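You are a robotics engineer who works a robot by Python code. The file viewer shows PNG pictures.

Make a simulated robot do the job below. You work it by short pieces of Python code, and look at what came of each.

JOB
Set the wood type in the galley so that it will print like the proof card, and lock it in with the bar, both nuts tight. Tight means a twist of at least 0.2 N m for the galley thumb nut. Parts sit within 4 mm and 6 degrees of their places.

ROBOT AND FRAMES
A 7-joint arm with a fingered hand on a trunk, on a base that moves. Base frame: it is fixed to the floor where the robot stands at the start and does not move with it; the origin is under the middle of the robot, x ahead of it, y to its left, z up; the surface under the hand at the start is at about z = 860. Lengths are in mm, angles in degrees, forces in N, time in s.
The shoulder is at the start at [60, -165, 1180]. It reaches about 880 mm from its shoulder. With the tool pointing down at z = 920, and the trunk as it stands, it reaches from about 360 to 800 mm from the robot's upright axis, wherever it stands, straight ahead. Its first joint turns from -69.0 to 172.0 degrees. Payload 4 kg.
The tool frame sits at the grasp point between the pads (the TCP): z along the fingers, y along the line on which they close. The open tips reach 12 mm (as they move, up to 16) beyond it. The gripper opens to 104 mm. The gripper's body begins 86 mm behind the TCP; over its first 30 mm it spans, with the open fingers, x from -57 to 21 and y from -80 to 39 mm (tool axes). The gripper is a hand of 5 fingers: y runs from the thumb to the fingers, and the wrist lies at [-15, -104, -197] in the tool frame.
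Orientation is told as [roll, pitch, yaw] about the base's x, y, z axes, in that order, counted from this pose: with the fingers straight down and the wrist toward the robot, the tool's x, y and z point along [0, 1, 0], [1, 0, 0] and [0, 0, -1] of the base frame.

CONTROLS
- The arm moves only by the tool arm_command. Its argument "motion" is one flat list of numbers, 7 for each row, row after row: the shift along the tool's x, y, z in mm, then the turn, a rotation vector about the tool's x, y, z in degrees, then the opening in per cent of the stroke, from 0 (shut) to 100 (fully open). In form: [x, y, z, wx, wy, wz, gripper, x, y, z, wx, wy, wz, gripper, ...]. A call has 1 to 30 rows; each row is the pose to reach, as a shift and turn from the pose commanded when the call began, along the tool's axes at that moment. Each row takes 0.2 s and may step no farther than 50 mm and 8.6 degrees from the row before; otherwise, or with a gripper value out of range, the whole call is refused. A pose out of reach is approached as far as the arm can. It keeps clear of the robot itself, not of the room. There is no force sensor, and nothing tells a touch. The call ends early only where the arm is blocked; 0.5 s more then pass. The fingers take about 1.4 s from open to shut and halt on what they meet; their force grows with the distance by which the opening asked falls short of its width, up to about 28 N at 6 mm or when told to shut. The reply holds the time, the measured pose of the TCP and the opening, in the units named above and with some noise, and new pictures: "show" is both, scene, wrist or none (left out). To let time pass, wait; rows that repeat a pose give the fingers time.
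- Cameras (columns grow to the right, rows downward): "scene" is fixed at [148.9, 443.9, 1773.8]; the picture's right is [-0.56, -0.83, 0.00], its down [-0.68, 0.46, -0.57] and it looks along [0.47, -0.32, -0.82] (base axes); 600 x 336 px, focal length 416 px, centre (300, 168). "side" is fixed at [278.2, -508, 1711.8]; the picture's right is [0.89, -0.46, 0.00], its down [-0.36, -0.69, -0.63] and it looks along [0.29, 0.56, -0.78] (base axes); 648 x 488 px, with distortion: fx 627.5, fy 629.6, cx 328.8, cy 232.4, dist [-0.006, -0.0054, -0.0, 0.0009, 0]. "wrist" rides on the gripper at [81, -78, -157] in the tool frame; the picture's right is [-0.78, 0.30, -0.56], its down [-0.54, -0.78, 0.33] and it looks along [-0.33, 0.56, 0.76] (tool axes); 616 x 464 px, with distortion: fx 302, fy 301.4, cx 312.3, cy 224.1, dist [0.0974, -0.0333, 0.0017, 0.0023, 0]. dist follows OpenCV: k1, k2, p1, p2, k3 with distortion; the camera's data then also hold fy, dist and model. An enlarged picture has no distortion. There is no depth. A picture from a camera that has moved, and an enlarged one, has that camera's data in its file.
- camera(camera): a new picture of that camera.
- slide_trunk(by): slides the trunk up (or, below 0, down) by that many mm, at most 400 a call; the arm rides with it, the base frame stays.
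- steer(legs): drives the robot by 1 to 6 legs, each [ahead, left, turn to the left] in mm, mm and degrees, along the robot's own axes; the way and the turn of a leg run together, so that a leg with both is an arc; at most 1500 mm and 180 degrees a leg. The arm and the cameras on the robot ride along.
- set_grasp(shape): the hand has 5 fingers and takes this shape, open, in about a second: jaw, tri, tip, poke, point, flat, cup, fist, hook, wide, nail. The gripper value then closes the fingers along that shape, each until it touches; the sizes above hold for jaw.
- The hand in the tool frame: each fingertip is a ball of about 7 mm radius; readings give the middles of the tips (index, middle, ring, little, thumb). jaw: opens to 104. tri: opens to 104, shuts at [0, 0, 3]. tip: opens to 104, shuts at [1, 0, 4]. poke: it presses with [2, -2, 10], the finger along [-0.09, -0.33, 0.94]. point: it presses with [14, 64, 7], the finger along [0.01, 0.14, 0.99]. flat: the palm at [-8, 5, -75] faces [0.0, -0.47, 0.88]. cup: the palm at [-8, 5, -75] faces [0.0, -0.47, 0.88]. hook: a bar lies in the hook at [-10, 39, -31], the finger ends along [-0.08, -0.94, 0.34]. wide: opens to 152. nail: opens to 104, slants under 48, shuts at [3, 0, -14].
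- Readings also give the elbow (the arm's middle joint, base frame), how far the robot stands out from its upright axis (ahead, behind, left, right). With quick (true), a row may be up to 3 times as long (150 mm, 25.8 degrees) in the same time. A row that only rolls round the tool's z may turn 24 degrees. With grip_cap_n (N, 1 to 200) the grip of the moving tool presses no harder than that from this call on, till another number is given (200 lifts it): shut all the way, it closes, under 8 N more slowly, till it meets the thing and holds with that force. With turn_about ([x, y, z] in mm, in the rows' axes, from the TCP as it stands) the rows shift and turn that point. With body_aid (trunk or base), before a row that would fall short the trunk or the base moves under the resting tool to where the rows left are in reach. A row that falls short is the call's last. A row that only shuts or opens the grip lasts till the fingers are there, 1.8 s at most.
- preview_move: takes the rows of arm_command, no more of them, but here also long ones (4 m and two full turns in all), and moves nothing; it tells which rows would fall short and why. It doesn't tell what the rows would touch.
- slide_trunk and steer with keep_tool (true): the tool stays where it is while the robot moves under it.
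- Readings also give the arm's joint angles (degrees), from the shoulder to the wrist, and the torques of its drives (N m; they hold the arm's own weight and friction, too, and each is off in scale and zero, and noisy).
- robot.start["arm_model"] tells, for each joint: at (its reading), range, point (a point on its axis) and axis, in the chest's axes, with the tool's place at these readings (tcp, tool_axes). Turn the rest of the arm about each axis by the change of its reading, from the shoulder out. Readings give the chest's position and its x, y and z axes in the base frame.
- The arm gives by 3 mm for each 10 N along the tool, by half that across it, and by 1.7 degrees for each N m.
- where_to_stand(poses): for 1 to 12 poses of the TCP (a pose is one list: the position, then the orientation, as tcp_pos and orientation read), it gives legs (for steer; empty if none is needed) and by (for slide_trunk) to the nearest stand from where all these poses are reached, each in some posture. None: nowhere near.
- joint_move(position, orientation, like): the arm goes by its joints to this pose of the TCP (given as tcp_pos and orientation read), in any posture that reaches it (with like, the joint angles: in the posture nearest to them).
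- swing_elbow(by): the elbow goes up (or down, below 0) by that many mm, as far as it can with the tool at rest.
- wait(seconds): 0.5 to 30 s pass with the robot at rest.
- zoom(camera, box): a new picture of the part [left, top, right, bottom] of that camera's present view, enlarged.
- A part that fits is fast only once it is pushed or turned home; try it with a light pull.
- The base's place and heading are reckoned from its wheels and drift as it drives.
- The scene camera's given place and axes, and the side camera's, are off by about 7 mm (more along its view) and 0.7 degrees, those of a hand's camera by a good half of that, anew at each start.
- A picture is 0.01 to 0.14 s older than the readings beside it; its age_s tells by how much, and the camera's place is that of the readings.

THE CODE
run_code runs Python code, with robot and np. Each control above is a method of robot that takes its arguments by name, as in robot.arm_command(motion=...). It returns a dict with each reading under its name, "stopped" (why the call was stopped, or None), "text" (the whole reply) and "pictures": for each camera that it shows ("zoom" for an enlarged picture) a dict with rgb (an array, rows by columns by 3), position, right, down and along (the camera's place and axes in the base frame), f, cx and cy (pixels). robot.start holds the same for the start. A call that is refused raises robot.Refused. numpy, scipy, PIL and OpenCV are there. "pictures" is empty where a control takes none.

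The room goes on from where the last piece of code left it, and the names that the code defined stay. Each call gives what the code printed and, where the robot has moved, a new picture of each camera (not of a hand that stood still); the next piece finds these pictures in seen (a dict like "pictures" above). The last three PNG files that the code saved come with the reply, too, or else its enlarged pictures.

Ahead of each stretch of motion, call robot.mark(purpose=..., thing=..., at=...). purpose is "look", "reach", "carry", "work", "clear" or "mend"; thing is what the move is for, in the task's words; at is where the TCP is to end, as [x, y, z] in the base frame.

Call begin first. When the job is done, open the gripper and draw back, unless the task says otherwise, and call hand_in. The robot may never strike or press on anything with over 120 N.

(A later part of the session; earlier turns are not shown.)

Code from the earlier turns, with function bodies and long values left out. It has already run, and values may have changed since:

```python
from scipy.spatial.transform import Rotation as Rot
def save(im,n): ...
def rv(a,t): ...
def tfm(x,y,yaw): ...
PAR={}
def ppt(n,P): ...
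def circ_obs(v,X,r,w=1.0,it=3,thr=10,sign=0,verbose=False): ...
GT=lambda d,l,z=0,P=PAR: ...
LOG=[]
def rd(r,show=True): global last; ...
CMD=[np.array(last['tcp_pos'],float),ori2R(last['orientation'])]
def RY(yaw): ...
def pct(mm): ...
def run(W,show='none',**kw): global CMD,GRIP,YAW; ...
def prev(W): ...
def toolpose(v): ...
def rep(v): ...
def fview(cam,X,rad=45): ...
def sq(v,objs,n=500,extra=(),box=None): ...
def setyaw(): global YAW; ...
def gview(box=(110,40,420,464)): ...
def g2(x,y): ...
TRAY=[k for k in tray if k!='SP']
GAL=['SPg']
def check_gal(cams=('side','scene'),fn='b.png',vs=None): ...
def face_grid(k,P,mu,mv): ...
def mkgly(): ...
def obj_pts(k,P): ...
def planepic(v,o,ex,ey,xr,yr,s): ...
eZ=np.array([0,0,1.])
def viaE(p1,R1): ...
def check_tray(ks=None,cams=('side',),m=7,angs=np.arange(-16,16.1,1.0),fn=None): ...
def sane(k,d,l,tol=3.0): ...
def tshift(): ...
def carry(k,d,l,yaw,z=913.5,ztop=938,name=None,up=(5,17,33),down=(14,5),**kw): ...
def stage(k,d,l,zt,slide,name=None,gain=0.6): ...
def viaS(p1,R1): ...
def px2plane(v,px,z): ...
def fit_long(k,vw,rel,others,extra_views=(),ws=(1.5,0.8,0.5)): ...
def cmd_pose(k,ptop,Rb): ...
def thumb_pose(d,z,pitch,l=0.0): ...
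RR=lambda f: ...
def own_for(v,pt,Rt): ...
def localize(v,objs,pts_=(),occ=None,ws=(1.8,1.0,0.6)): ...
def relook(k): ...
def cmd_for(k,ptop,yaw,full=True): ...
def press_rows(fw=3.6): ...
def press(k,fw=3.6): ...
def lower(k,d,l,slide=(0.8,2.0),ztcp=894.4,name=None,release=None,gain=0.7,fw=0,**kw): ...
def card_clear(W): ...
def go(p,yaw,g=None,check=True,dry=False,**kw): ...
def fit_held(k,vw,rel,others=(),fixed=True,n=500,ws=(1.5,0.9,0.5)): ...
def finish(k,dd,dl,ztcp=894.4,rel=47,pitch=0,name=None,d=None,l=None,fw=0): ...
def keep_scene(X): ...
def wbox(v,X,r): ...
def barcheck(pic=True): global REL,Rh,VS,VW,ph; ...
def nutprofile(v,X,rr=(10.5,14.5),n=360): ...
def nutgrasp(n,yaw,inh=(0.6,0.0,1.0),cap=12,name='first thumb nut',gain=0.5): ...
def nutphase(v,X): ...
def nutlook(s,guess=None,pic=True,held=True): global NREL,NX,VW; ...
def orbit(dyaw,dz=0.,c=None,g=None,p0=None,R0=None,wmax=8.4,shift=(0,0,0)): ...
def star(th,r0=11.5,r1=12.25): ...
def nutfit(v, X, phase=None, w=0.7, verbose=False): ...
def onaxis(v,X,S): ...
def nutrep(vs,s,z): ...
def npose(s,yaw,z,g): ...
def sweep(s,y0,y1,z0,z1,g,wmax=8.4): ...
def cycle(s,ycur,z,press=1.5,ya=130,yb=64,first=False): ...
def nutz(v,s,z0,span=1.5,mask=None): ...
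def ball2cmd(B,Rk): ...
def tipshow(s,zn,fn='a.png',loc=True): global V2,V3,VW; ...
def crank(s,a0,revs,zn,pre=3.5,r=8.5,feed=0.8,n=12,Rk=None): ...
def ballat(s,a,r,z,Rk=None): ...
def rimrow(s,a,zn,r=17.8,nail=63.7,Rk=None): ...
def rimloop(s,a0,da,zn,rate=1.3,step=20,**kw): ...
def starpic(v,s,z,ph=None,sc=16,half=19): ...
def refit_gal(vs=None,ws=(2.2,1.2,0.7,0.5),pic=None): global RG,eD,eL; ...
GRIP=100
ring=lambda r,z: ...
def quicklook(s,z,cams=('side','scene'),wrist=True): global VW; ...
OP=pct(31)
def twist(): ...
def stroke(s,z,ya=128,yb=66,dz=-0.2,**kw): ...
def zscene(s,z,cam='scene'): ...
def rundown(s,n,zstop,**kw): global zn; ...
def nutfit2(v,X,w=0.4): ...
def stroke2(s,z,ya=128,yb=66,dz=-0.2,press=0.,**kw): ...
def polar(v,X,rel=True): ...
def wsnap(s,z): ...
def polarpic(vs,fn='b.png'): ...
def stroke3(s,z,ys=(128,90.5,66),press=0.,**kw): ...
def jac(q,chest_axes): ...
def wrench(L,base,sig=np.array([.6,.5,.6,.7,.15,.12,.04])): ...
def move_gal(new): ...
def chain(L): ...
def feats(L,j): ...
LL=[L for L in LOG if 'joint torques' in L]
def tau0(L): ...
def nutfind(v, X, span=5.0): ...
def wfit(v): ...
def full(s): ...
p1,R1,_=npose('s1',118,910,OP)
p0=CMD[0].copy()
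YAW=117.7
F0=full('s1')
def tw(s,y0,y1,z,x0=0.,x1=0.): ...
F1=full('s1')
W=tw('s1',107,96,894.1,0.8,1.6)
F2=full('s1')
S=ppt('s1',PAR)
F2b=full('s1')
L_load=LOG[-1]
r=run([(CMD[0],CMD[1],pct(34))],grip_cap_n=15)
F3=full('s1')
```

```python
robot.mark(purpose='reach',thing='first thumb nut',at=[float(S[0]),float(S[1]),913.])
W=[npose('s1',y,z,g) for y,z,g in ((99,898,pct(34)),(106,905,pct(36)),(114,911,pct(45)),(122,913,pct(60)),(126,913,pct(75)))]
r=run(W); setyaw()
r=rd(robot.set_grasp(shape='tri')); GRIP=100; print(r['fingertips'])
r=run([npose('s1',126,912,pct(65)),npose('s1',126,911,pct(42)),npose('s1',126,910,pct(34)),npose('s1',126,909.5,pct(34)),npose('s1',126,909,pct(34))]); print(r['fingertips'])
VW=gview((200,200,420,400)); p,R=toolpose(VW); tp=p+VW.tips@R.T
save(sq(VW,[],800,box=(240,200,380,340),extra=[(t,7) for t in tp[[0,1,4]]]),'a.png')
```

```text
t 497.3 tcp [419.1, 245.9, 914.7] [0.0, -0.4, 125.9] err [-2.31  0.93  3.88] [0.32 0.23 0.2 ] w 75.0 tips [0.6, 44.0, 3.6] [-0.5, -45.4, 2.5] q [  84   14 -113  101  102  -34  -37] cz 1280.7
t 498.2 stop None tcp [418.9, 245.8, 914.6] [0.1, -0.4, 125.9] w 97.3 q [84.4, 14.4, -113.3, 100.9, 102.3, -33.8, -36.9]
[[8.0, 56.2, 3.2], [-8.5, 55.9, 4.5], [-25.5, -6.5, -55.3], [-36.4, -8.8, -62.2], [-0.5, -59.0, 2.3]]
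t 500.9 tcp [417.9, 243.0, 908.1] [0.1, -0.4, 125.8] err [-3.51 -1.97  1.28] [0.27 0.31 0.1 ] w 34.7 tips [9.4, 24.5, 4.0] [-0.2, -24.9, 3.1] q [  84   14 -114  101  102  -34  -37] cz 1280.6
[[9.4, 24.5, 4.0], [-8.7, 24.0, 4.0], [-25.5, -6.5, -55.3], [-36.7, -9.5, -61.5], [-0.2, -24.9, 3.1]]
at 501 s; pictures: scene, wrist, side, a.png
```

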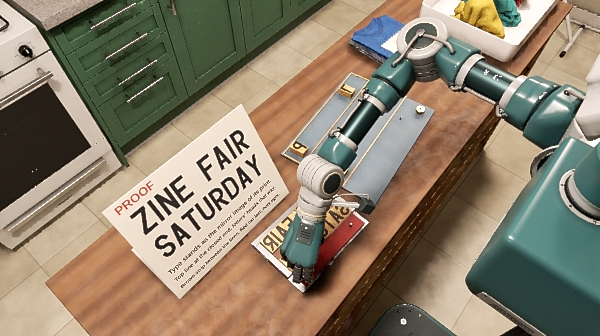

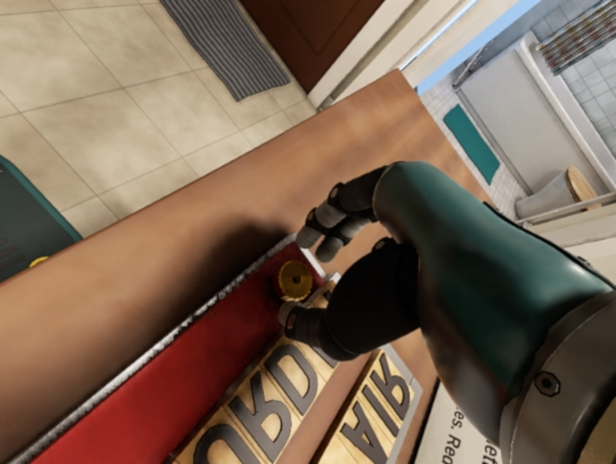

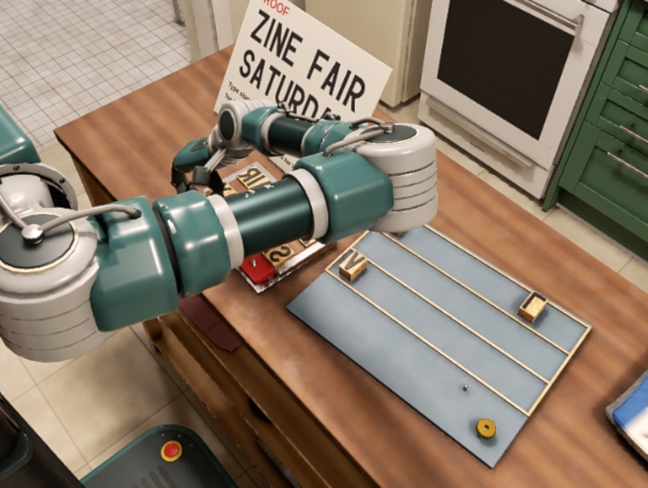

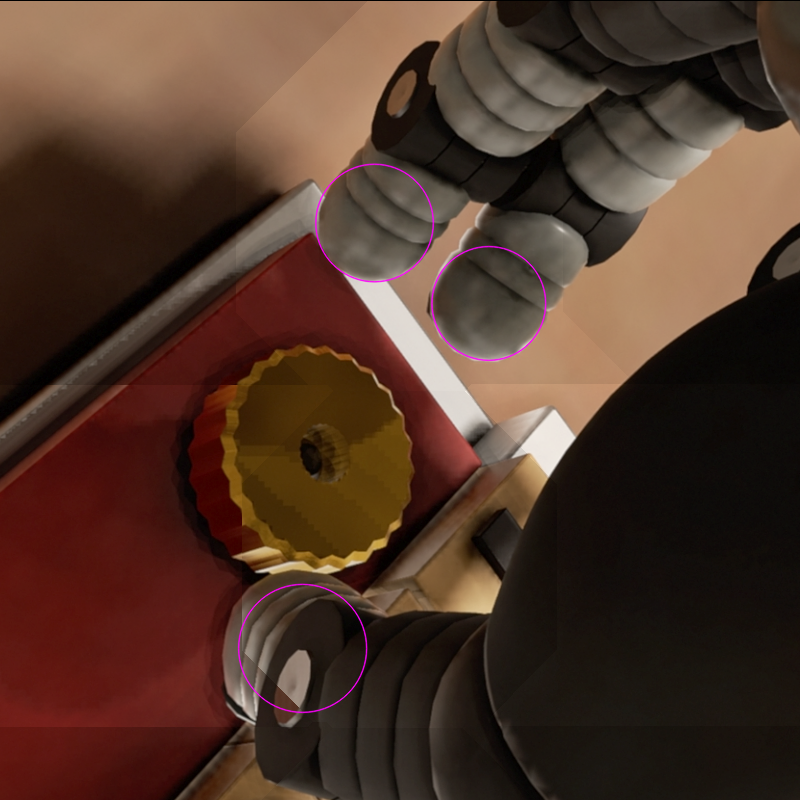

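```python
NC=np.array([0.2,1.3,0.])
robot.mark(purpose='work',thing='first thumb nut',at=[float(S[0]),float(S[1]),894.5])
r=run([npose('s1',126,z,pct(33)) for z in (904,898.5,895.3,894.3)]+[npose('s1',126,894.3,0)],grip_cap_n=200); setyaw(); print(r['fingertips']); G0=full('s1')
W=tw('s1',126,115,894.2); r=run(W+[W[-1]]); setyaw(); print(r['fingertips']); G1=full('s1')
save(np.hstack([sq(v,[],600,box=(258,228,356,326)) for v in (G0,G1)]),'a.png')
```

```text
t 503.4 tcp [418.6, 242.5, 893.8] [0.0, -0.6, 126.0] err [-3.57 -0.92  1.68] [0.49 0.35 0.3 ] w 14.7 tips [9.7, 15.3, 3.8] [0.1, -16.2, 2.5] q [  82   14 -114   99  101  -33  -38] cz 1280.7
[[9.7, 15.3, 3.8], [-7.9, 16.1, 4.2], [-25.1, -7.5, -60.6], [-35.0, -7.2, -66.4], [0.1, -16.2, 2.5]]
loc n 196 in 133 med 0.082 own [ 1.01 -1.12 -0.7   0.14  0.09 -0.02] sd [0.04 0.06 0.14 0.06 0.07 0.03]
   yaw 126.1 nut in tool [-0.8   2.72  0.03] phase 10.1 q 0.99 rel 4.0
   vs cmd [-2.6  -0.04  2.15] [0.52 0.36 0.4 ] wrench [-0.03 -1.32  0.47 -0.02 -0.01 -0.04] twist 17.5
t 504.2 tcp [418.4, 243.4, 895.6] [0.1, -0.5, 115.2] err [-3.55  0.05  3.55] [0.41 0.3  0.5 ] w 14.5 tips [9.8, 13.9, 3.7] [-2.5, -15.7, 1.5] q [  87   13 -121  104   88  -23  -14] cz 1280.5
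[[9.8, 13.9, 3.7], [-7.6, 16.5, 4.9], [-23.9, -6.0, -64.0], [-36.3, -5.9, -69.9], [-2.5, -15.7, 1.5]]
loc n 208 in 146 med 0.08 own [ 1.57  0.16  0.27 -0.17 -0.04  0.5 ] sd [0.05 0.06 0.14 0.06 0.06 0.03]
   yaw 115.8 nut in tool [-1.14  2.05  0.01] phase 10.2 q 1.01 rel 14.4
   vs cmd [-3.49 -0.09  3.1 ] [0.35 0.41 1.08] wrench [ 1.71  0.21  0.67  0.    0.03 -0.08] twist 23.8
at 504 s; pictures: scene, wrist, side, a.png
```

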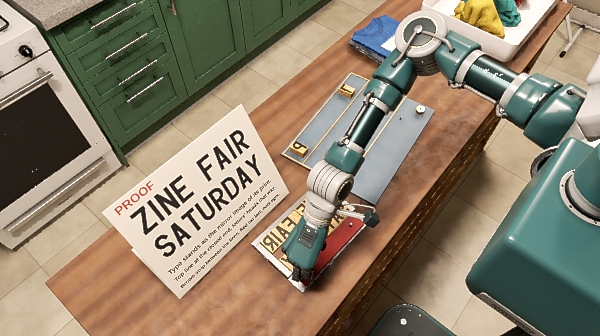

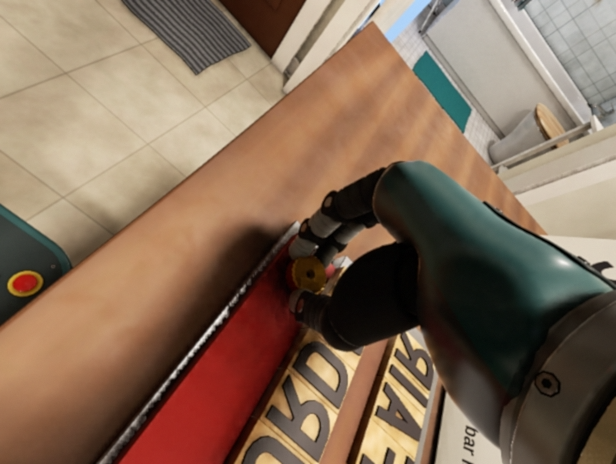

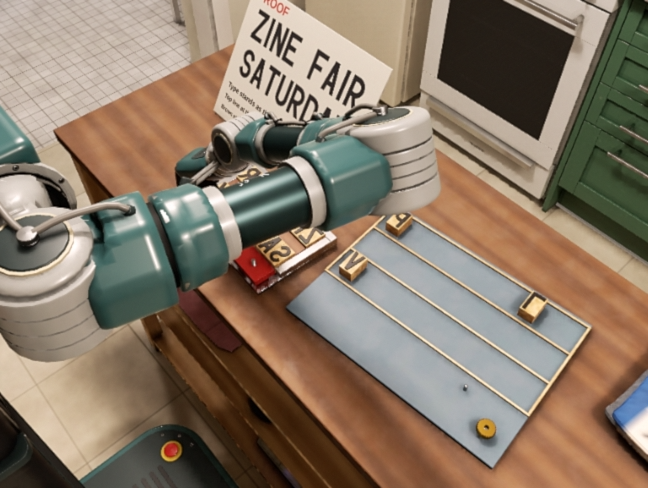

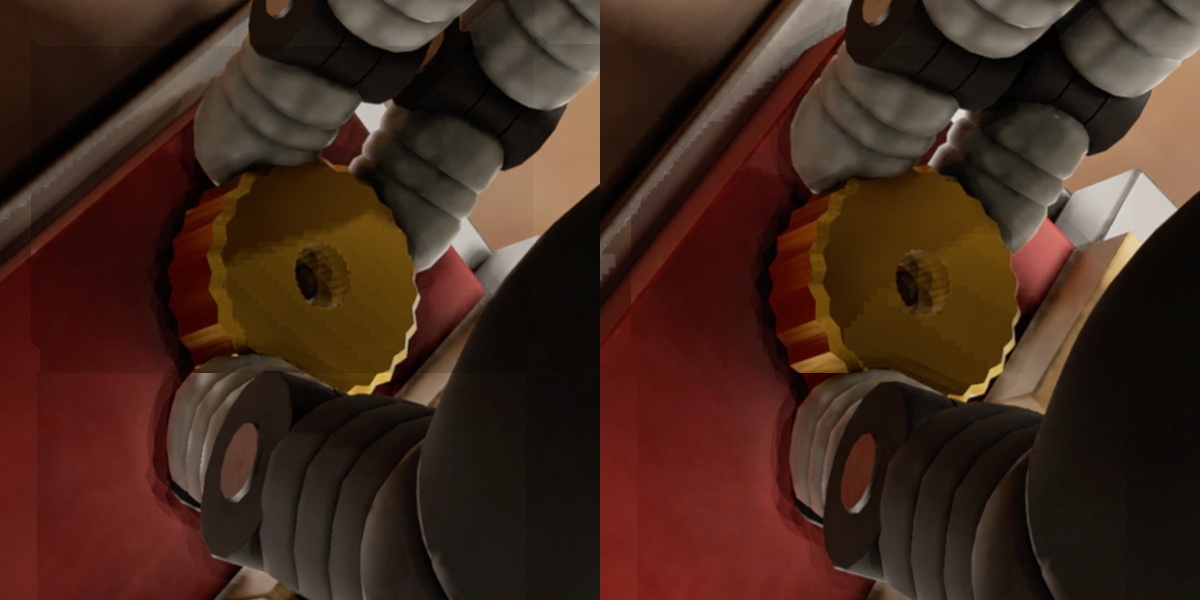

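```python
W=tw('s1',115,104,894.0); r=run(W+[W[-1]]); setyaw(); print(r['fingertips'],r['joint torques']); G2=full('s1')
save(np.hstack([sq(v,[],600,box=(258,228,356,326)) for v in (G1,G2)]),'a.png')
```

```text
t 505.1 tcp [414.9, 242.1, 894.3] [0.2, -0.1, 104.5] err [-6.8  -1.22  2.42] [0.05 0.22 0.8 ] w 14.4 tips [8.6, 11.7, 2.6] [0.5, -15.1, 1.9] q [  85   15 -119  108   64  -26   16] cz 1281.0
[[8.6, 11.7, 2.6], [-6.0, 18.2, 4.7], [-25.1, -4.4, -65.7], [-37.3, -5.4, -70.6], [0.5, -15.1, 1.9]] [11.76, 1.41, 5.76, -0.91, -0.47, 0.46, 0.18]
loc n 191 in 149 med 0.063 own [ 0.7   1.01  1.   -0.12  0.13 -0.11] sd [0.07 0.06 0.14 0.07 0.06 0.03]
   yaw 104.5 nut in tool [-3.32  2.2  -0.02] phase 10.1 q 0.98 rel 10.6
   vs cmd [-5.57  0.17  2.38] [-0.02  0.44  0.78] wrench [ 4.48  3.75 -3.34 -0.01  0.03 -0.25] twist 17.3
at 505 s; pictures: scene, wrist, side, a.png
```

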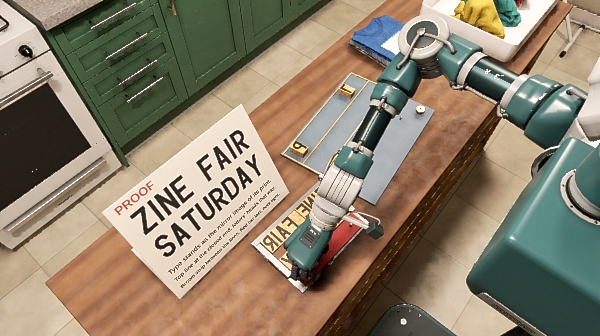

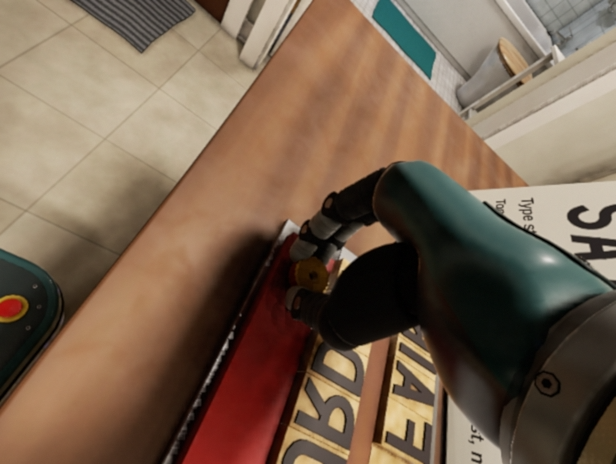

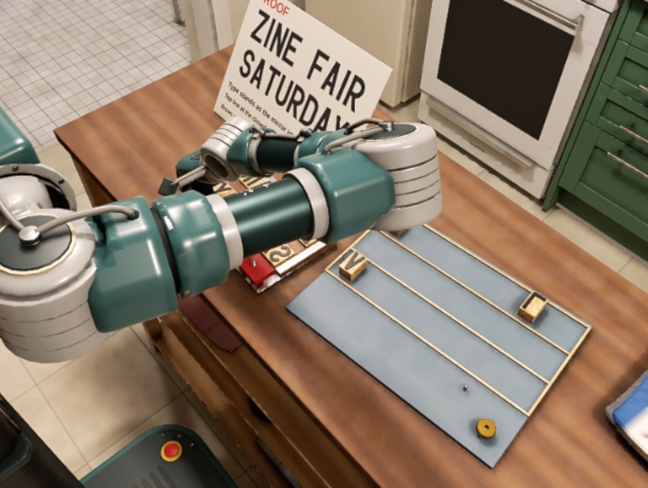

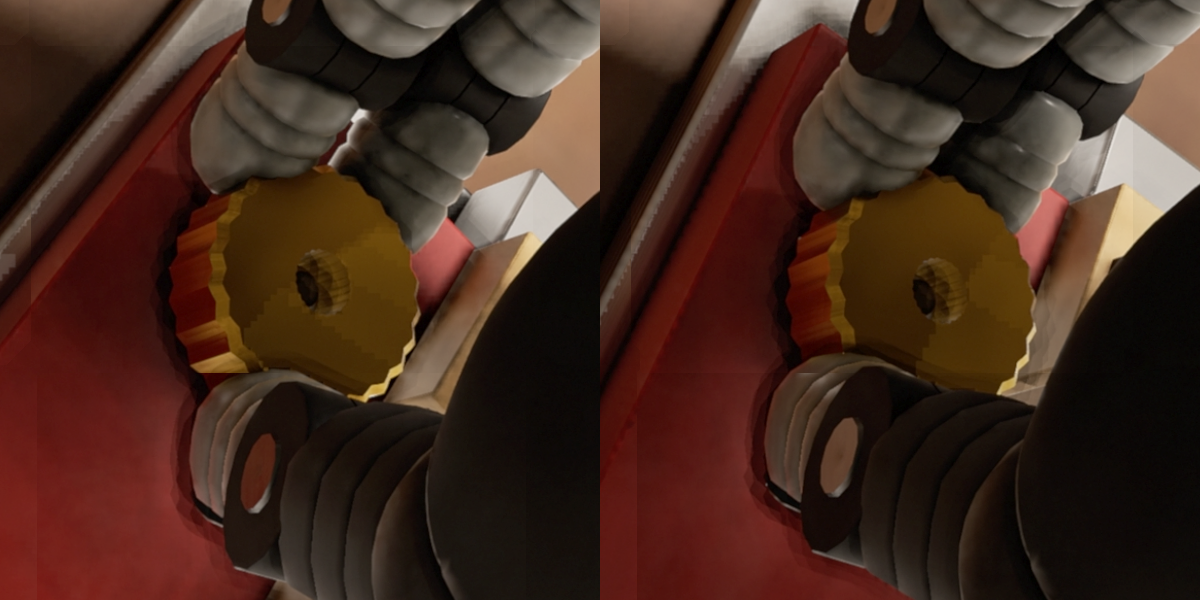

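```python
print(robot.camera(camera='wrist').keys())
def hold(n):
    out=[]
    for i in range(n): rd(robot.wait(seconds=0.5),False); out.append(LOG[-1])
    return out
H=[LOG[-1]]+hold(3)
for L in H: print(L['t'],L['joint torques'],L['orientation'],L['tcp_pos'],wrench(L,tau0(L))[0].round(2),L['fingertips'][4])
```

```text
dict_keys(['stopped', 'text', 'taken', 'pictures'])
505.1 [11.76, 1.41, 5.76, -0.91, -0.47, 0.46, 0.18] [0.2, -0.1, 104.5] [414.9, 242.1, 894.3] [ 4.48  3.75 -3.34 -0.01  0.03 -0.25] [0.5, -15.1, 1.9]
505.6 [12.54, 3.8, 4.2, -0.59, -0.45, -0.82, 0.01] [0.3, -0.4, 104.7] [412.0, 245.6, 894.7] [ 6.55 -4.21 -0.55 -0.02  0.01 -0.13] [12.4, 3.2, -5.7]
506.3 [11.66, 3.13, 3.59, 0.63, -0.17, -0.68, -0.02] [0.3, -0.4, 104.0] [414.3, 248.3, 893.9] [ 4.32 -5.23 -0.49 -0.01  0.03  0.01] [10.1, 3.4, -3.3]
506.8 [10.91, 2.91, 2.97, 1.77, 0.05, -0.9, 0.05] [0.3, -0.5, 104.0] [413.9, 248.2, 895.1] [ 2.77 -7.27 -0.46 -0.02  0.01 -0.02] [8.2, 4.5, -2.9]
at 507 s; pictures: scene, wrist, side
```

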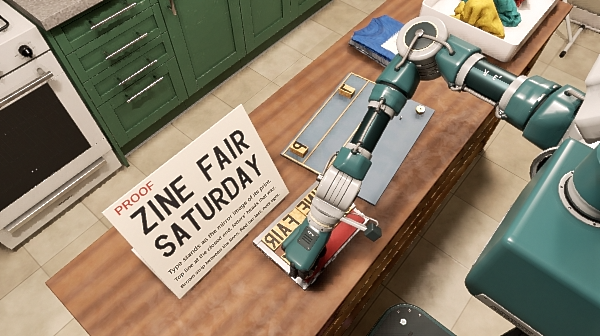

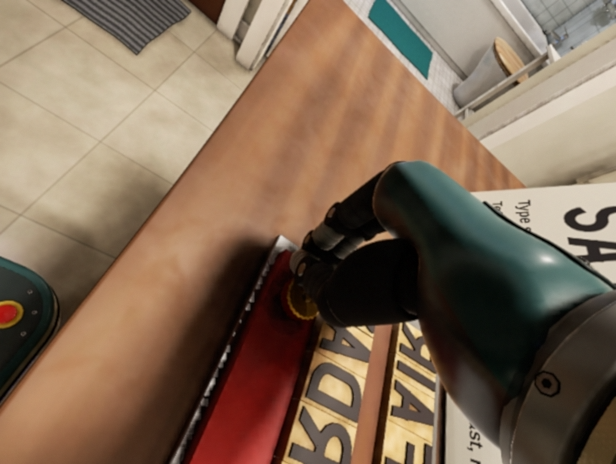

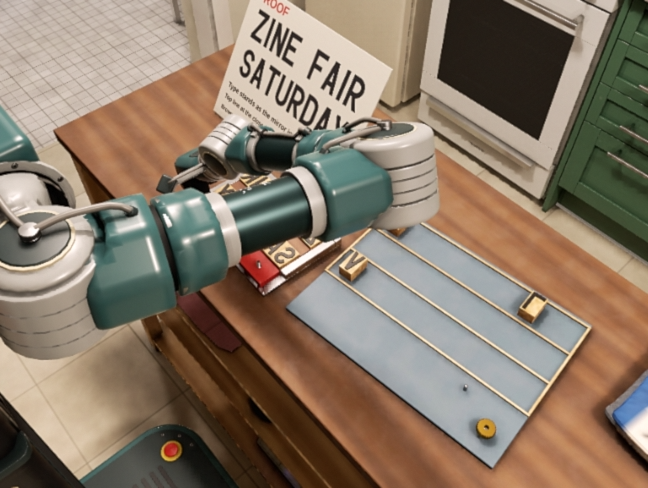

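```python
p0=CMD[0].copy(); R0=CMD[1].copy(); ty=R0[:,1]
robot.mark(purpose='mend',thing='first thumb nut',at=[float(a) for a in p0+[0,0,30]])
r=run([(p0+6*ty+[0,0,5],R0,8),(p0+9*ty+[0,0,14],R0,10),(p0+8*ty+[0,0,22],R0,18),(p0+5*ty+[0,0,27],R0,32),(p0+3*ty+[0,0,29],R0,38),(p0+3*ty+[0,0,29],R0,38)],grip_cap_n=10)
print(r['fingertips'])
vv=[fview(c,GT(70,0,885),170) for c in('scene','side')]
save(np.hstack([sq(v,['G'],800) for v in vv]),'a.png')
```

```text
t 508.4 tcp [418.0, 245.5, 924.1] [0.4, -0.2, 103.9] err [-2.98 -0.73  3.22] [0.1  0.44 0.2 ] w 39.0 tips [8.8, 26.7, 3.7] [-0.7, -27.1, 3.9] q [  90   15 -118  110   68  -27   17] cz 1278.2
[[8.8, 26.7, 3.7], [-8.8, 25.9, 4.5], [-25.2, -7.1, -55.6], [-36.3, -7.9, -62.6], [-0.7, -27.1, 3.9]]
at 508 s; pictures: scene, wrist, side, a.png
```

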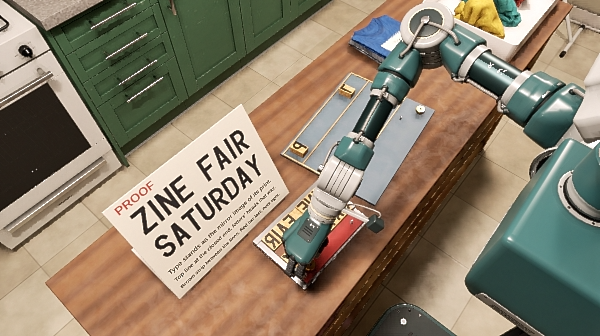

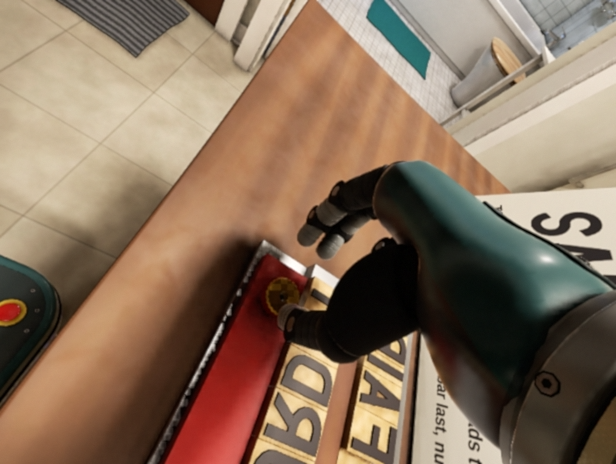

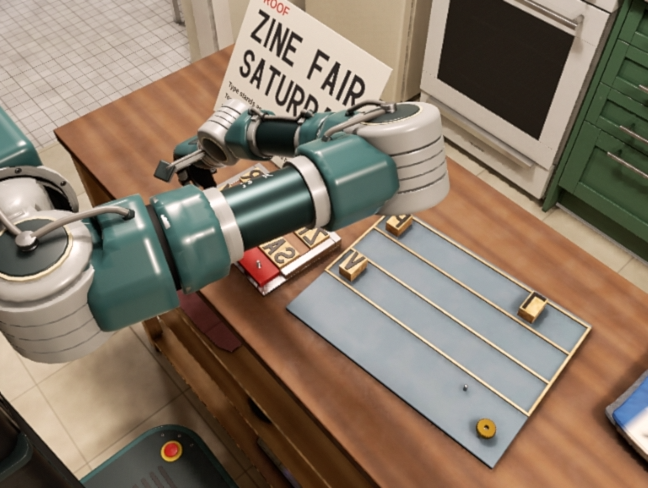

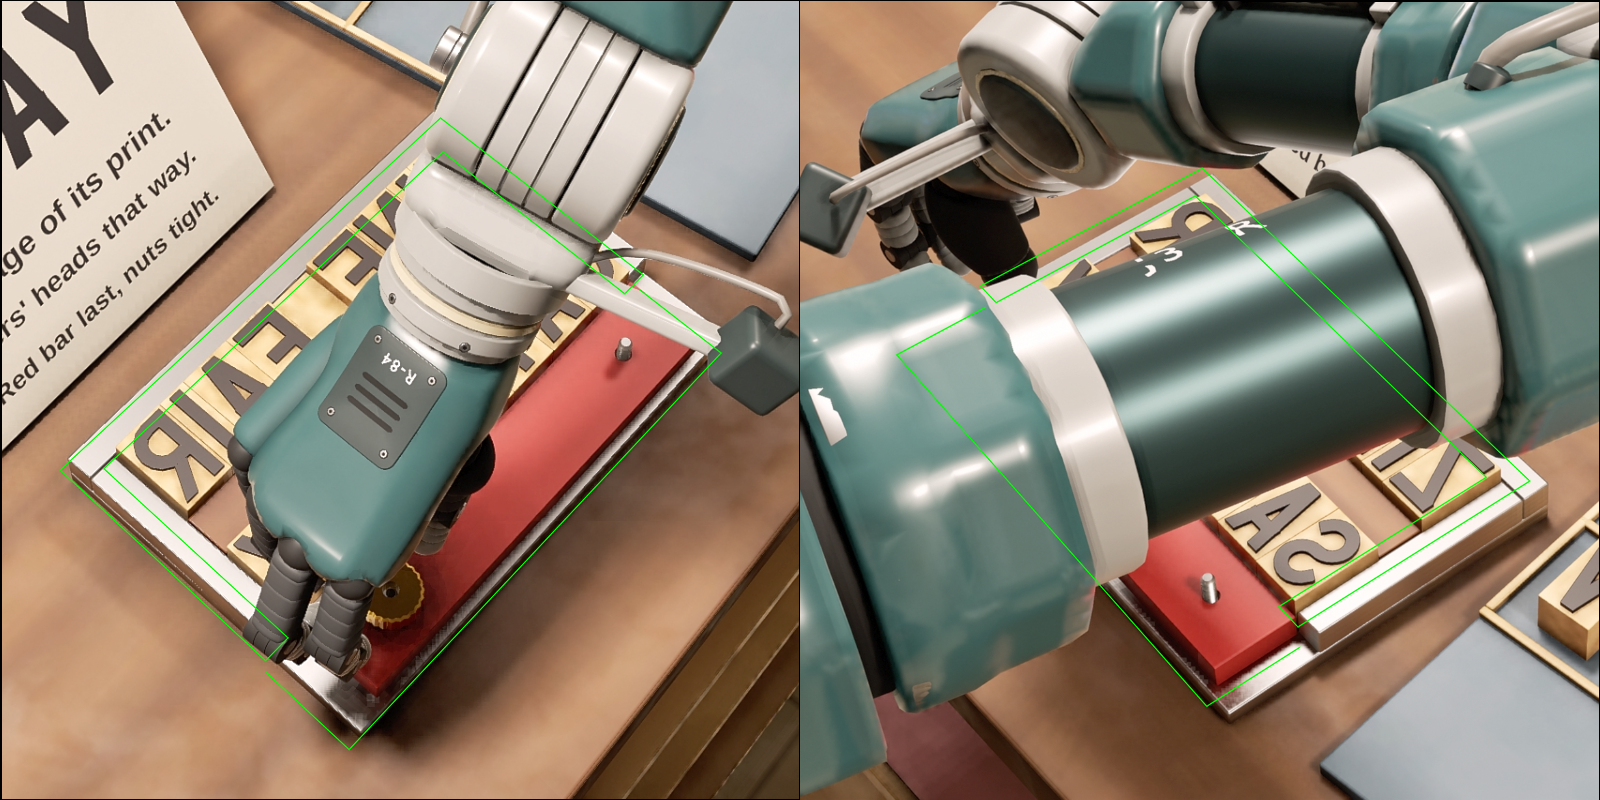

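```python
def pick(v,x,y,z,n=800):
    b=v.box; return px2plane(v,(b[0]+x/n*(b[2]-b[0]),b[1]+y/n*(b[3]-b[1])),z)
def guess_gal(pairs):
    A=np.array([a[:2] for a,b in pairs]); B=np.array([b[:2] for a,b in pairs]); ca,cb=A.mean(0),B.mean(0); a,b=A-ca,B-cb
    da=np.arctan2((a[:,0]*b[:,1]-a[:,1]*b[:,0]).sum(),(a*b).sum()); Rz=rv(eZ,da)[:2,:2]; g=cb+Rz@(np.array([PAR['gx'],PAR['gy']])-ca)
    move_gal((g[0],g[1],PAR['gyaw']+np.degrees(da)))
guess_gal([(pick(vv[0],61,469,881.1),pick(vv[0],69,459,881.1)),(ppt('s2',PAR),pick(vv[0],626,343,891.6)),(pick(vv[1],730,481,881.1),pick(vv[1],748,486,881.1))])
vs=refit_gal(ws=(3,2,1.2,0.7,0.5),pic='a.png'); S=ppt('s1',PAR)
G3=full('s1') if False else None
VW=gview((0,170,440,464)); localize(VW,GAL+['G'],[],occ=GAL+['G']); rep(VW)
V2=fview('scene',np.r_[S[:2],895],20)
for v in (VW,V2):
    X,ph,q=nutfind(v,np.r_[S[:2],895.7],1.5); print(v.cam,onaxis(v,X,S),'phase',ph,'rel galley',(ph-PAR['gyaw'])%15,q)
print('before rel galley',(10.1-12.07)%15, 'centre moved',GT(70,0)-tfm(556.87,208.01,9.08)(-70,0,0))
```

```text
galley 563.36 193.63 12.93 n 165 in 99 sd [0.03 0.03 0.02] s1 [422.12 238.2  891.58] s2 [455.69  91.93 891.58]
loc n 228 in 185 med 0.086 own [ 1.81  1.89  0.06 -0.15  0.09 -0.02] sd [0.05 0.07 0.11 0.07 0.04 0.03]
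tool [418.57 246.4  923.43] [  0.39  -0.11 103.95] vs cmd [-2.42  0.17  2.55] [0.01 0.41 0.25] vs reading [ 0.57  0.9  -0.67] [-0.08 -0.03  0.05]
wrist (np.float64(895.6525002421755), np.float64(0.10982454570577724)) phase 10.77422504232869 rel galley 12.847237740322084 0.9026266884468919
scene (np.float64(895.4023386227301), np.float64(0.029105158127474936)) phase 11.377232107486844 rel galley 13.450244805480239 0.7668307730818683
before rel galley 13.03 centre moved [  7.38 -18.99   0.  ]
at 508 s; pictures: a.png
```

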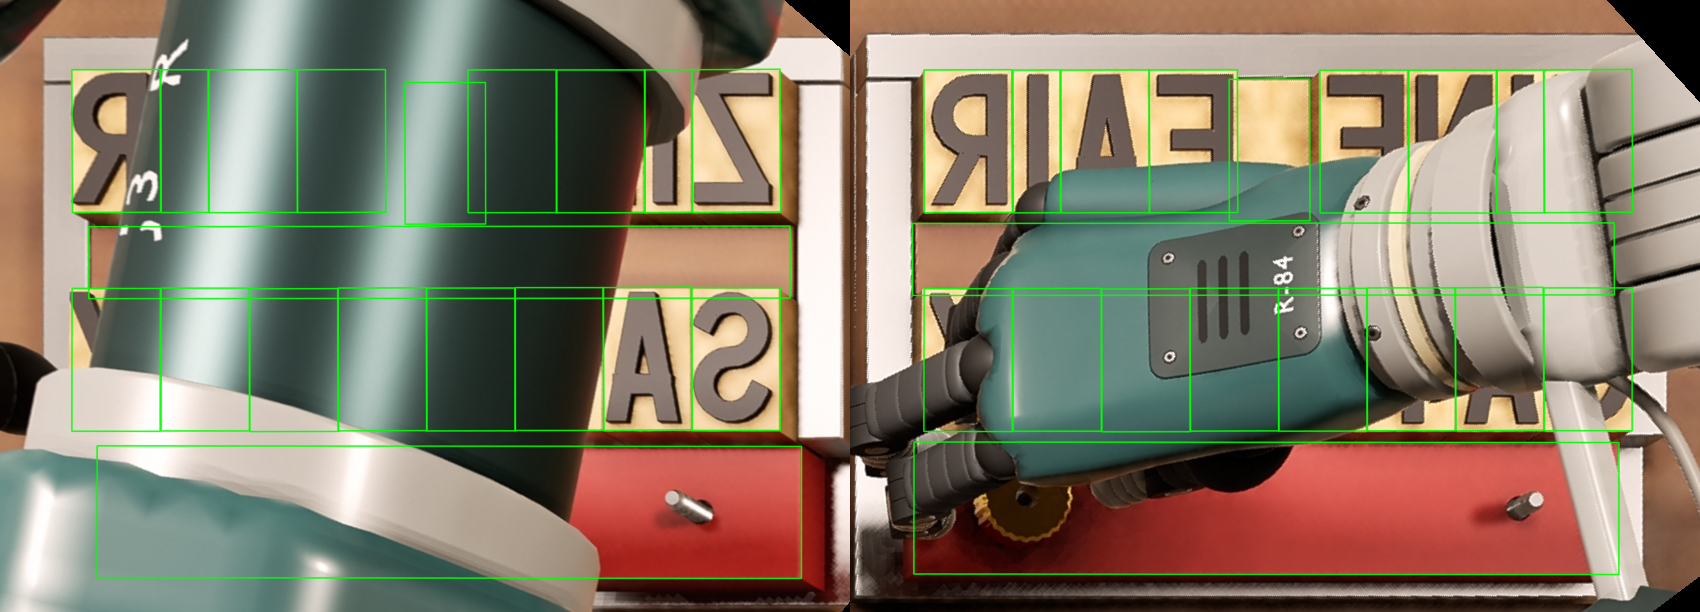

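```python
X=ppt('n2',PAR).copy(); X[2]=904; EOFF=np.array([-2.2,0.5,1.2])
go(X,90,pct(40),up=(),ztop=945,down=(16,6),bow=(30,8,0),dry=True)
robot.mark(purpose='reach',thing='second thumb nut',at=[float(X[0]),float(X[1]),884.])
r=rd(robot.set_grasp(shape='tip')); GRIP=100
r=go(X,90,pct(40),up=(),ztop=945,down=(16,6),bow=(30,8,0))
vs=refit_gal(ws=(1.2,0.7,0.5)); vs=check_gal(fn='b.png',vs=vs)
VW=gview((200,0,420,440))
O=localize(VW,TRAY,['n2']); rep(VW)
o=circ_obs(VW,ppt('n2',PAR),3.35,1.0); print(o and (o[1]-ppt('n2',PAR),o[2],o[3]))
S=ppt('s1',PAR)
for c in('side','scene'):
    v=fview(c,np.r_[S[:2],895],20); X,ph,q=nutfind(v,np.r_[S[:2],895.7],1.5); print(c,onaxis(v,X,S),'rel galley',(ph-PAR['gyaw'])%15,q)
save(sq(VW,[],600,box=wbox(VW,ppt('n2',PAR)+[0,0,10],45),extra=[(ppt('n2',PAR),3.35)]),'a.png')
```

```text
19 [309. 195. 131.] every row is in reach
t 509.3 stop None tcp [417.9, 245.4, 924.1] [0.4, -0.2, 103.9] w 96.4 q [89.6, 15.1, -118.2, 110.3, 67.8, -27.4, 17.0]
t 513.9 tcp [624.5, -298.0, 904.0] [0.3, -0.2, 90.1] err [-3.01  2.14  1.2 ] [0.2 0.3 0.4] w 41.2 tips [0.1, 27.9, 4.3] [0.1, -28.0, 2.4] q [  87   80 -118   79  140  -58 -101] cz 1280.2
galley 563.35 193.6 12.92 n 194 in 144 sd [0.02 0.03 0.02] s1 [422.11 238.18 891.58] s2 [455.68  91.9  891.58]
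SPg depth 0.72..42.69 lat -12.60..11.29 yaw 0.14 (31, np.float64(0.1))
Zg depth 0.74..42.72 lat -104.62..-78.68 yaw 0.31 (array([0.01, 0.01]), array([-0.18,  0.08, -0.04]))
I1g depth 0.72..42.70 lat -78.58..-64.70 yaw 0.22 (array([0.01, 0.01]), array([-0.05,  0.13,  0.01]))
Ng depth 0.84..42.82 lat -64.73..-38.80 yaw -0.01 (array([0.01, 0.04]), array([-0.14,  0.2 , -0.02]))
Eg depth 0.83..42.81 lat -38.65..-12.71 yaw 0.07 (array([0.02, 0.02]), array([-0.14,  0.19, -0.02]))
Fg depth 0.68..42.65 lat 11.49..37.43 yaw 0.20 (array([0.01, 0.01]), array([-0.06,  0.18,  0.05]))
A1g depth 0.68..42.66 lat 37.48..63.42 yaw 0.13 (array([0.01, 0.02]), array([-0.03,  0.2 ,  0.05]))
I2g depth 0.73..42.70 lat 63.70..77.59 yaw 0.17 (array([0.01, 0.  ]), array([-0.07,  0.25,  0.01]))
R2g depth 0.63..42.61 lat 77.70..103.63 yaw 0.20 (array([0.02, 0.02]), array([-0.03,  0.14, -0.  ]))
STg depth 43.29..64.64 lat -102.83..105.10 yaw 0.02 (44, np.float64(0.09))
Sg depth 64.88..106.86 lat -104.42..-78.49 yaw -0.13 (array([0.01, 0.02]), array([-0.18,  0.22, -0.09]))
A2g depth 64.82..106.80 lat -78.39..-52.45 yaw 0.22 (array([0.01, 0.01]), array([-0.22,  0.25, -0.2 ]))
Tg depth 64.81..106.79 lat -52.48..-26.54 yaw 0.04 (array([0.01, 0.01]), array([-0.12,  0.25,  0.04]))
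Ug depth 64.85..106.82 lat -26.42..-0.48 yaw 0.29 (array([0.01, 0.02]), array([-0.03,  0.29,  0.2 ]))
R1g depth 64.78..106.75 lat -0.40..25.54 yaw -0.09 (array([0.02, 0.02]), array([ 0.01,  0.29, -0.26]))
Dg depth 64.99..106.96 lat 25.62..51.55 yaw 0.09 (array([0.01, 0.01]), array([ 0.02,  0.29, -0.02]))
A3g depth 64.85..106.83 lat 51.70..77.64 yaw 0.09 (array([0.02, 0.01]), array([-0.01,  0.32,  0.07]))
Yg depth 64.93..106.91 lat 78.58..104.51 yaw -0.83 (array([0.01, 0.01]), array([-0.01,  1.  , -0.75]))
BARg depth 107.71..146.91 lat -105.17..104.16 yaw -0.12 (84, np.float64(0.03))
loc n 49 in 48 med 0.063 own [ 1.41  0.54  0.8  -0.17 -0.23 -0.15] sd [0.29 0.25 0.62 0.09 0.06 0.05]
tool [ 625.15 -298.54  904.51] [ 0.1  -0.09 90.01] vs cmd [-2.36  1.6   1.71] [0.09 0.1  0.31] vs reading [ 0.65 -0.54  0.51] [-0.11 -0.2  -0.09]
(array([-0.26,  0.02,  0.  ]), np.float64(2.534761892506418), np.float64(0.2020750018426416))
side (np.float64(895.6799931884664), np.float64(-0.12596403901132122)) rel galley 14.52430105013429 0.9612497364411765
scene (np.float64(895.6122971702853), np.float64(0.15151811678801486)) rel galley 13.438429796985497 1.0171298831499074
at 514 s; pictures: scene, wrist, side, b.png, a.png
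```

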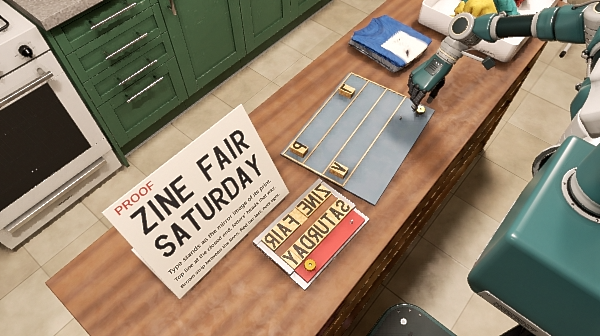

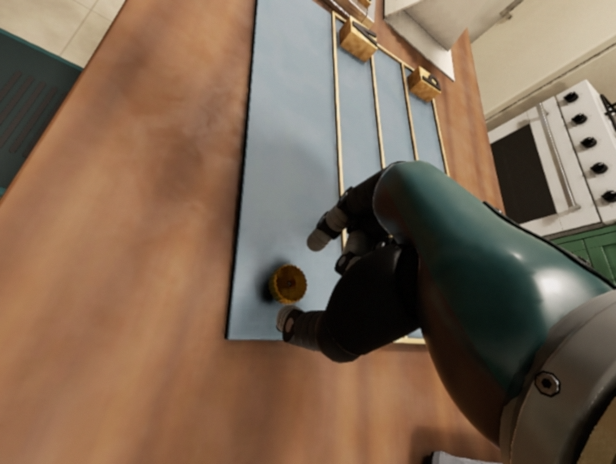

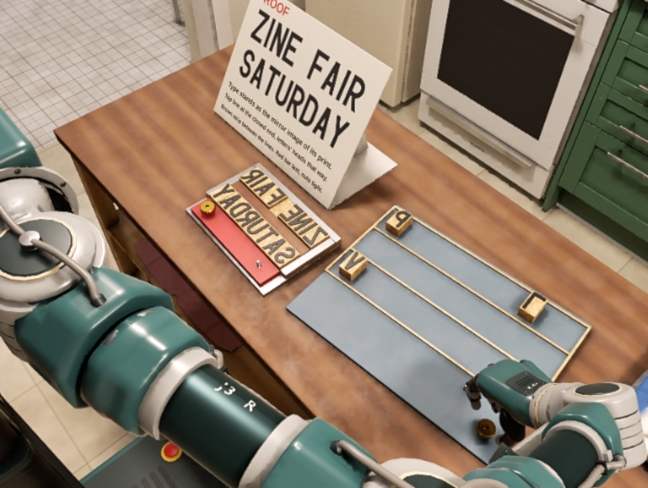

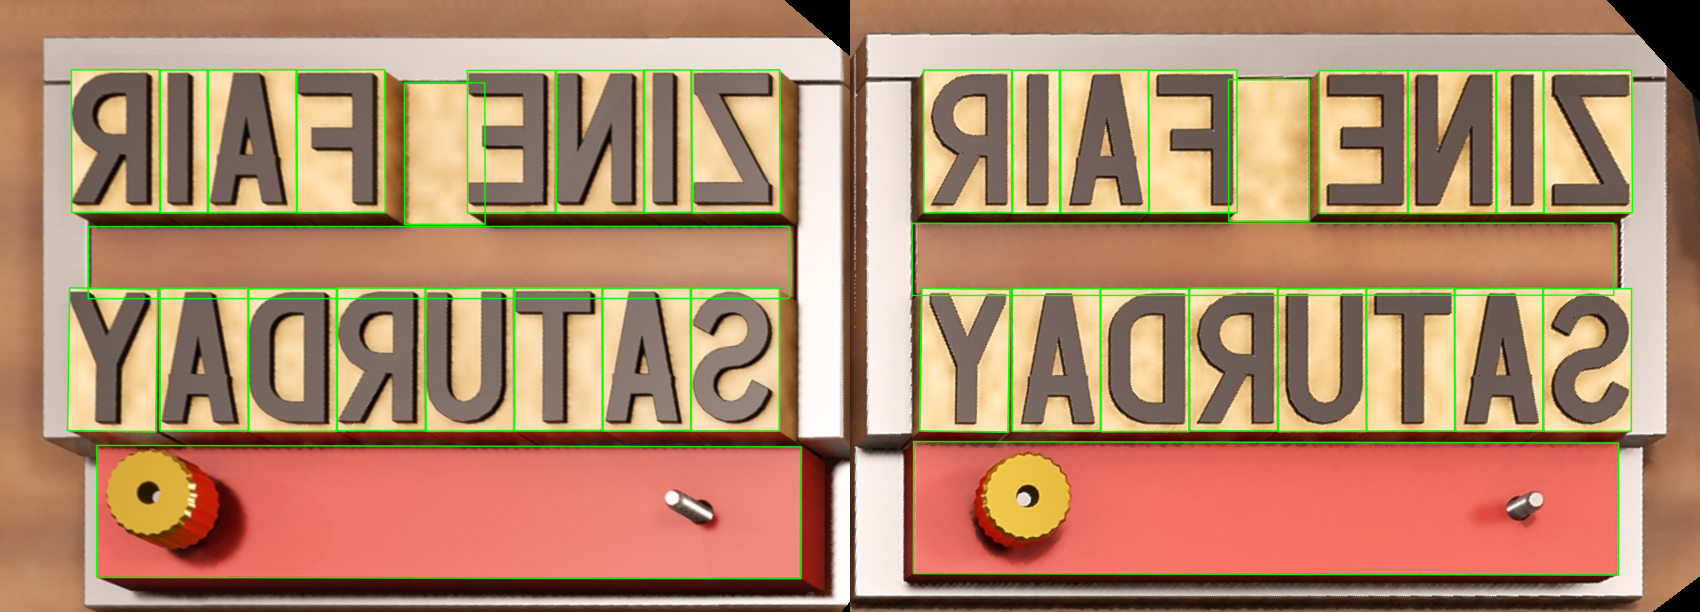

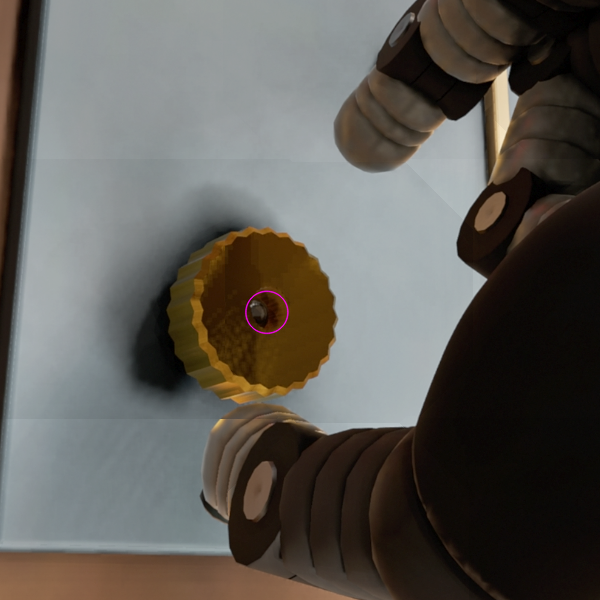

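```python
X,ph,q=nutfind(VW,ppt('n2',PAR),2.0); print(X-ppt('n2',PAR),ph,q)
VW.own[:3]-=X-ppt('n2',PAR); rep(VW)
ESS_T=np.array([-1.9,1.0,1.4])
r=nutgrasp('n2',90,inh=(0.2,-0.3,1.0),name='second thumb nut')
VW=gview((200,0,420,440)); O=localize(VW,TRAY,[]); rep(VW); p,R=toolpose(VW)
X,ph,q=nutfind(VW,ppt('n2',PAR),3.0); print(X-ppt('n2',PAR),q,R.T@(X-p)); NREL=R.T@(X-p)
save(sq(VW,[],600,box=wbox(VW,X,30),extra=[(X,3.35)]),'a.png')
```

```text
[0.31 0.79 0.  ] 6.618789606205525 0.9387469022084302
tool [ 624.83 -299.34  904.51] [ 0.1  -0.09 90.01] vs cmd [-2.68  0.8   1.71] [0.09 0.1  0.31] vs reading [ 0.33 -1.34  0.51] [-0.11 -0.2  -0.09]
t 516.6 tcp [626.0, -300.2, 883.3] [0.3, -0.2, 90.0] err [-1.8   0.04  0.42] [0.29 0.4  0.31] w 22.8 tips [0.8, 17.3, 3.8] [0.3, -16.9, 2.5] q [  83   78 -118   77  142  -57 -104] cz 1280.2
loc n 36 in 36 med 0.062 own [ 0.36 -0.27 -0.71 -0.28 -0.05 -0.09] sd [0.79 0.82 0.76 0.11 0.1  0.14]
tool [ 625.54 -300.46  884.67] [ 0.16  0.02 90.  ] vs cmd [-2.26 -0.21  1.79] [0.06 0.26 0.31] vs reading [-0.46 -0.26  1.37] [-0.22 -0.14  0.  ]
[0.75 1.29 0.  ] 0.9241275160405057 [-0.52  2.11  1.23]
at 517 s; pictures: scene, wrist, side, a.png
```

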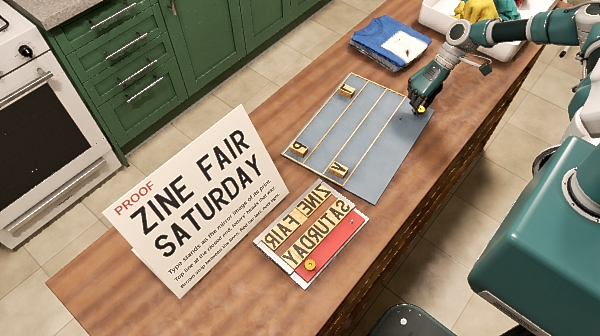

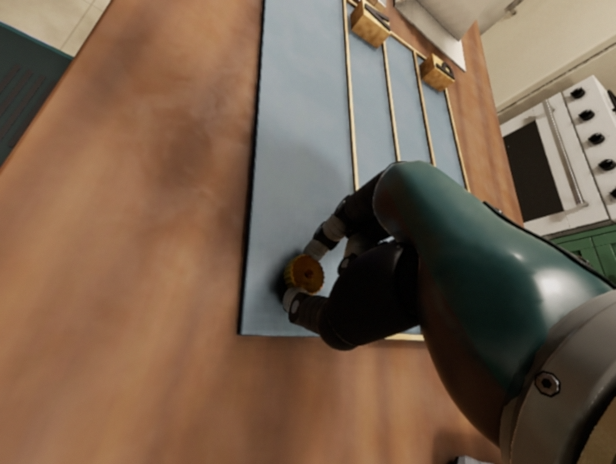

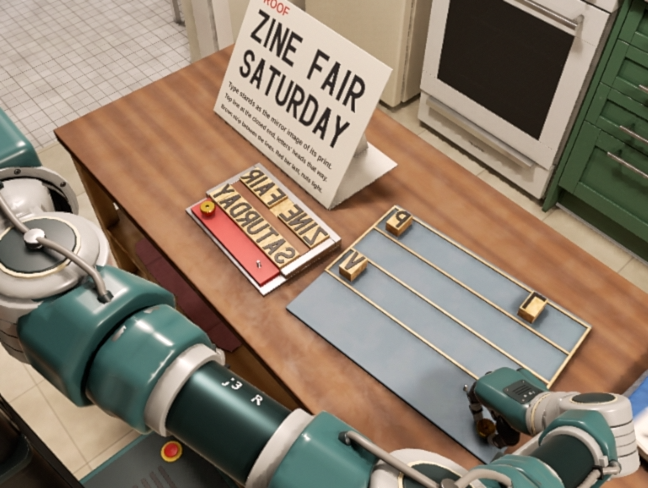

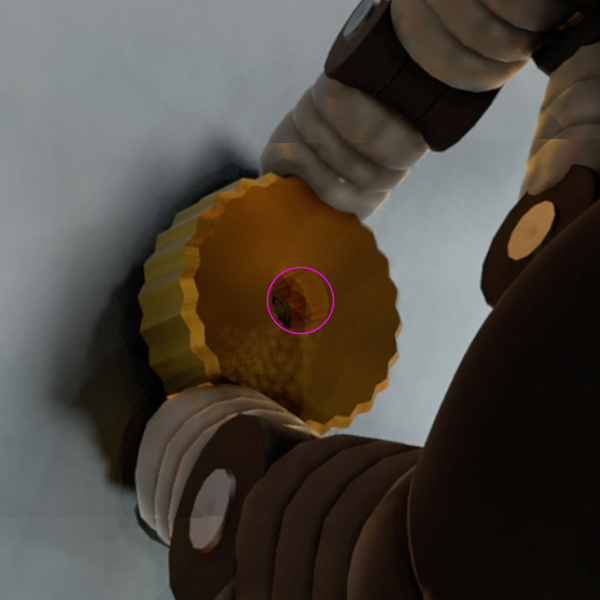

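```python
NREL=np.array([0.4,1.0,-0.4]); EOFF=np.array([-2.4,1.0,2.2]); yaw=132.5; S=ppt('s2',PAR)
X=S.copy(); X[2]=911.5; X=X-RY(yaw)@(NREL*[1,1,0])
go(X,yaw,up=(3,8,16,30),ztop=935,down=(10,3),vmax=42,bow=(25,8,0),dry=True)
robot.mark(purpose='carry',thing='second thumb nut',at=[float(X[0]),float(X[1]),899.])
r=go(X,yaw,up=(3,8,16,30),ztop=935,down=(10,3),vmax=42,bow=(25,8,0))
VW=gview((0,200,440,464)); O=localize(VW,GAL+['G'],[],occ=GAL+['G']); rep(VW); p,R=toolpose(VW)
Xw,ph,q=nutfind(VW,p+R@NREL,3.0); print('wrist',np.round(g2(*Xw[:2]),2),Xw[2],q,R.T@(Xw-p))
V2=fview('scene',Xw,28); V3=fview('side',Xw,28)
save(np.hstack([sq(VW,[],500,box=wbox(VW,Xw,28),extra=[(Xw,3.35)]),sq(V2,[],500,extra=[(Xw,3.35)]),sq(V3,[],500,extra=[(Xw,3.35)])]),'a.png')
print(prev(sweep('s1',132.5,68.5,900,900,0))[:40] if False else prev([(CMD[0],y,0) for y in np.linspace(YAW,68,9)[1:]])[:60])
```

```text
19 [302. 180. 142.] every row is in reach
t 520.8 tcp [457.3, 89.2, 910.9] [0.1, -0.1, 132.7] err [-1.75 -1.24  1.6 ] [0.01 0.14 0.5 ] w 22.8 tips [0.8, 17.3, 3.8] [0.4, -16.8, 3.4] q [  87   39 -117  112  113  -41  -65] cz 1277.0
loc n 200 in 146 med 0.105 own [-0.35  1.    0.1  -0.08 -0.01 -0.37] sd [0.06 0.05 0.13 0.05 0.06 0.03]
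tool [457.41  89.95 912.02] [  0.17  -0.14 132.29] vs cmd [-1.63 -0.49  2.72] [-0.01  0.22  0.09] vs reading [0.11 0.75 1.12] [-0.02  0.08 -0.41]
wrist [127.6  -76.71] 912.4254108796902 1.112767833022085 [ 0.71  1.12 -0.4 ]
every row is in reach
fingertips at the last pose, as now be
at 521 s; pictures: scene, wrist, side, a.png
```

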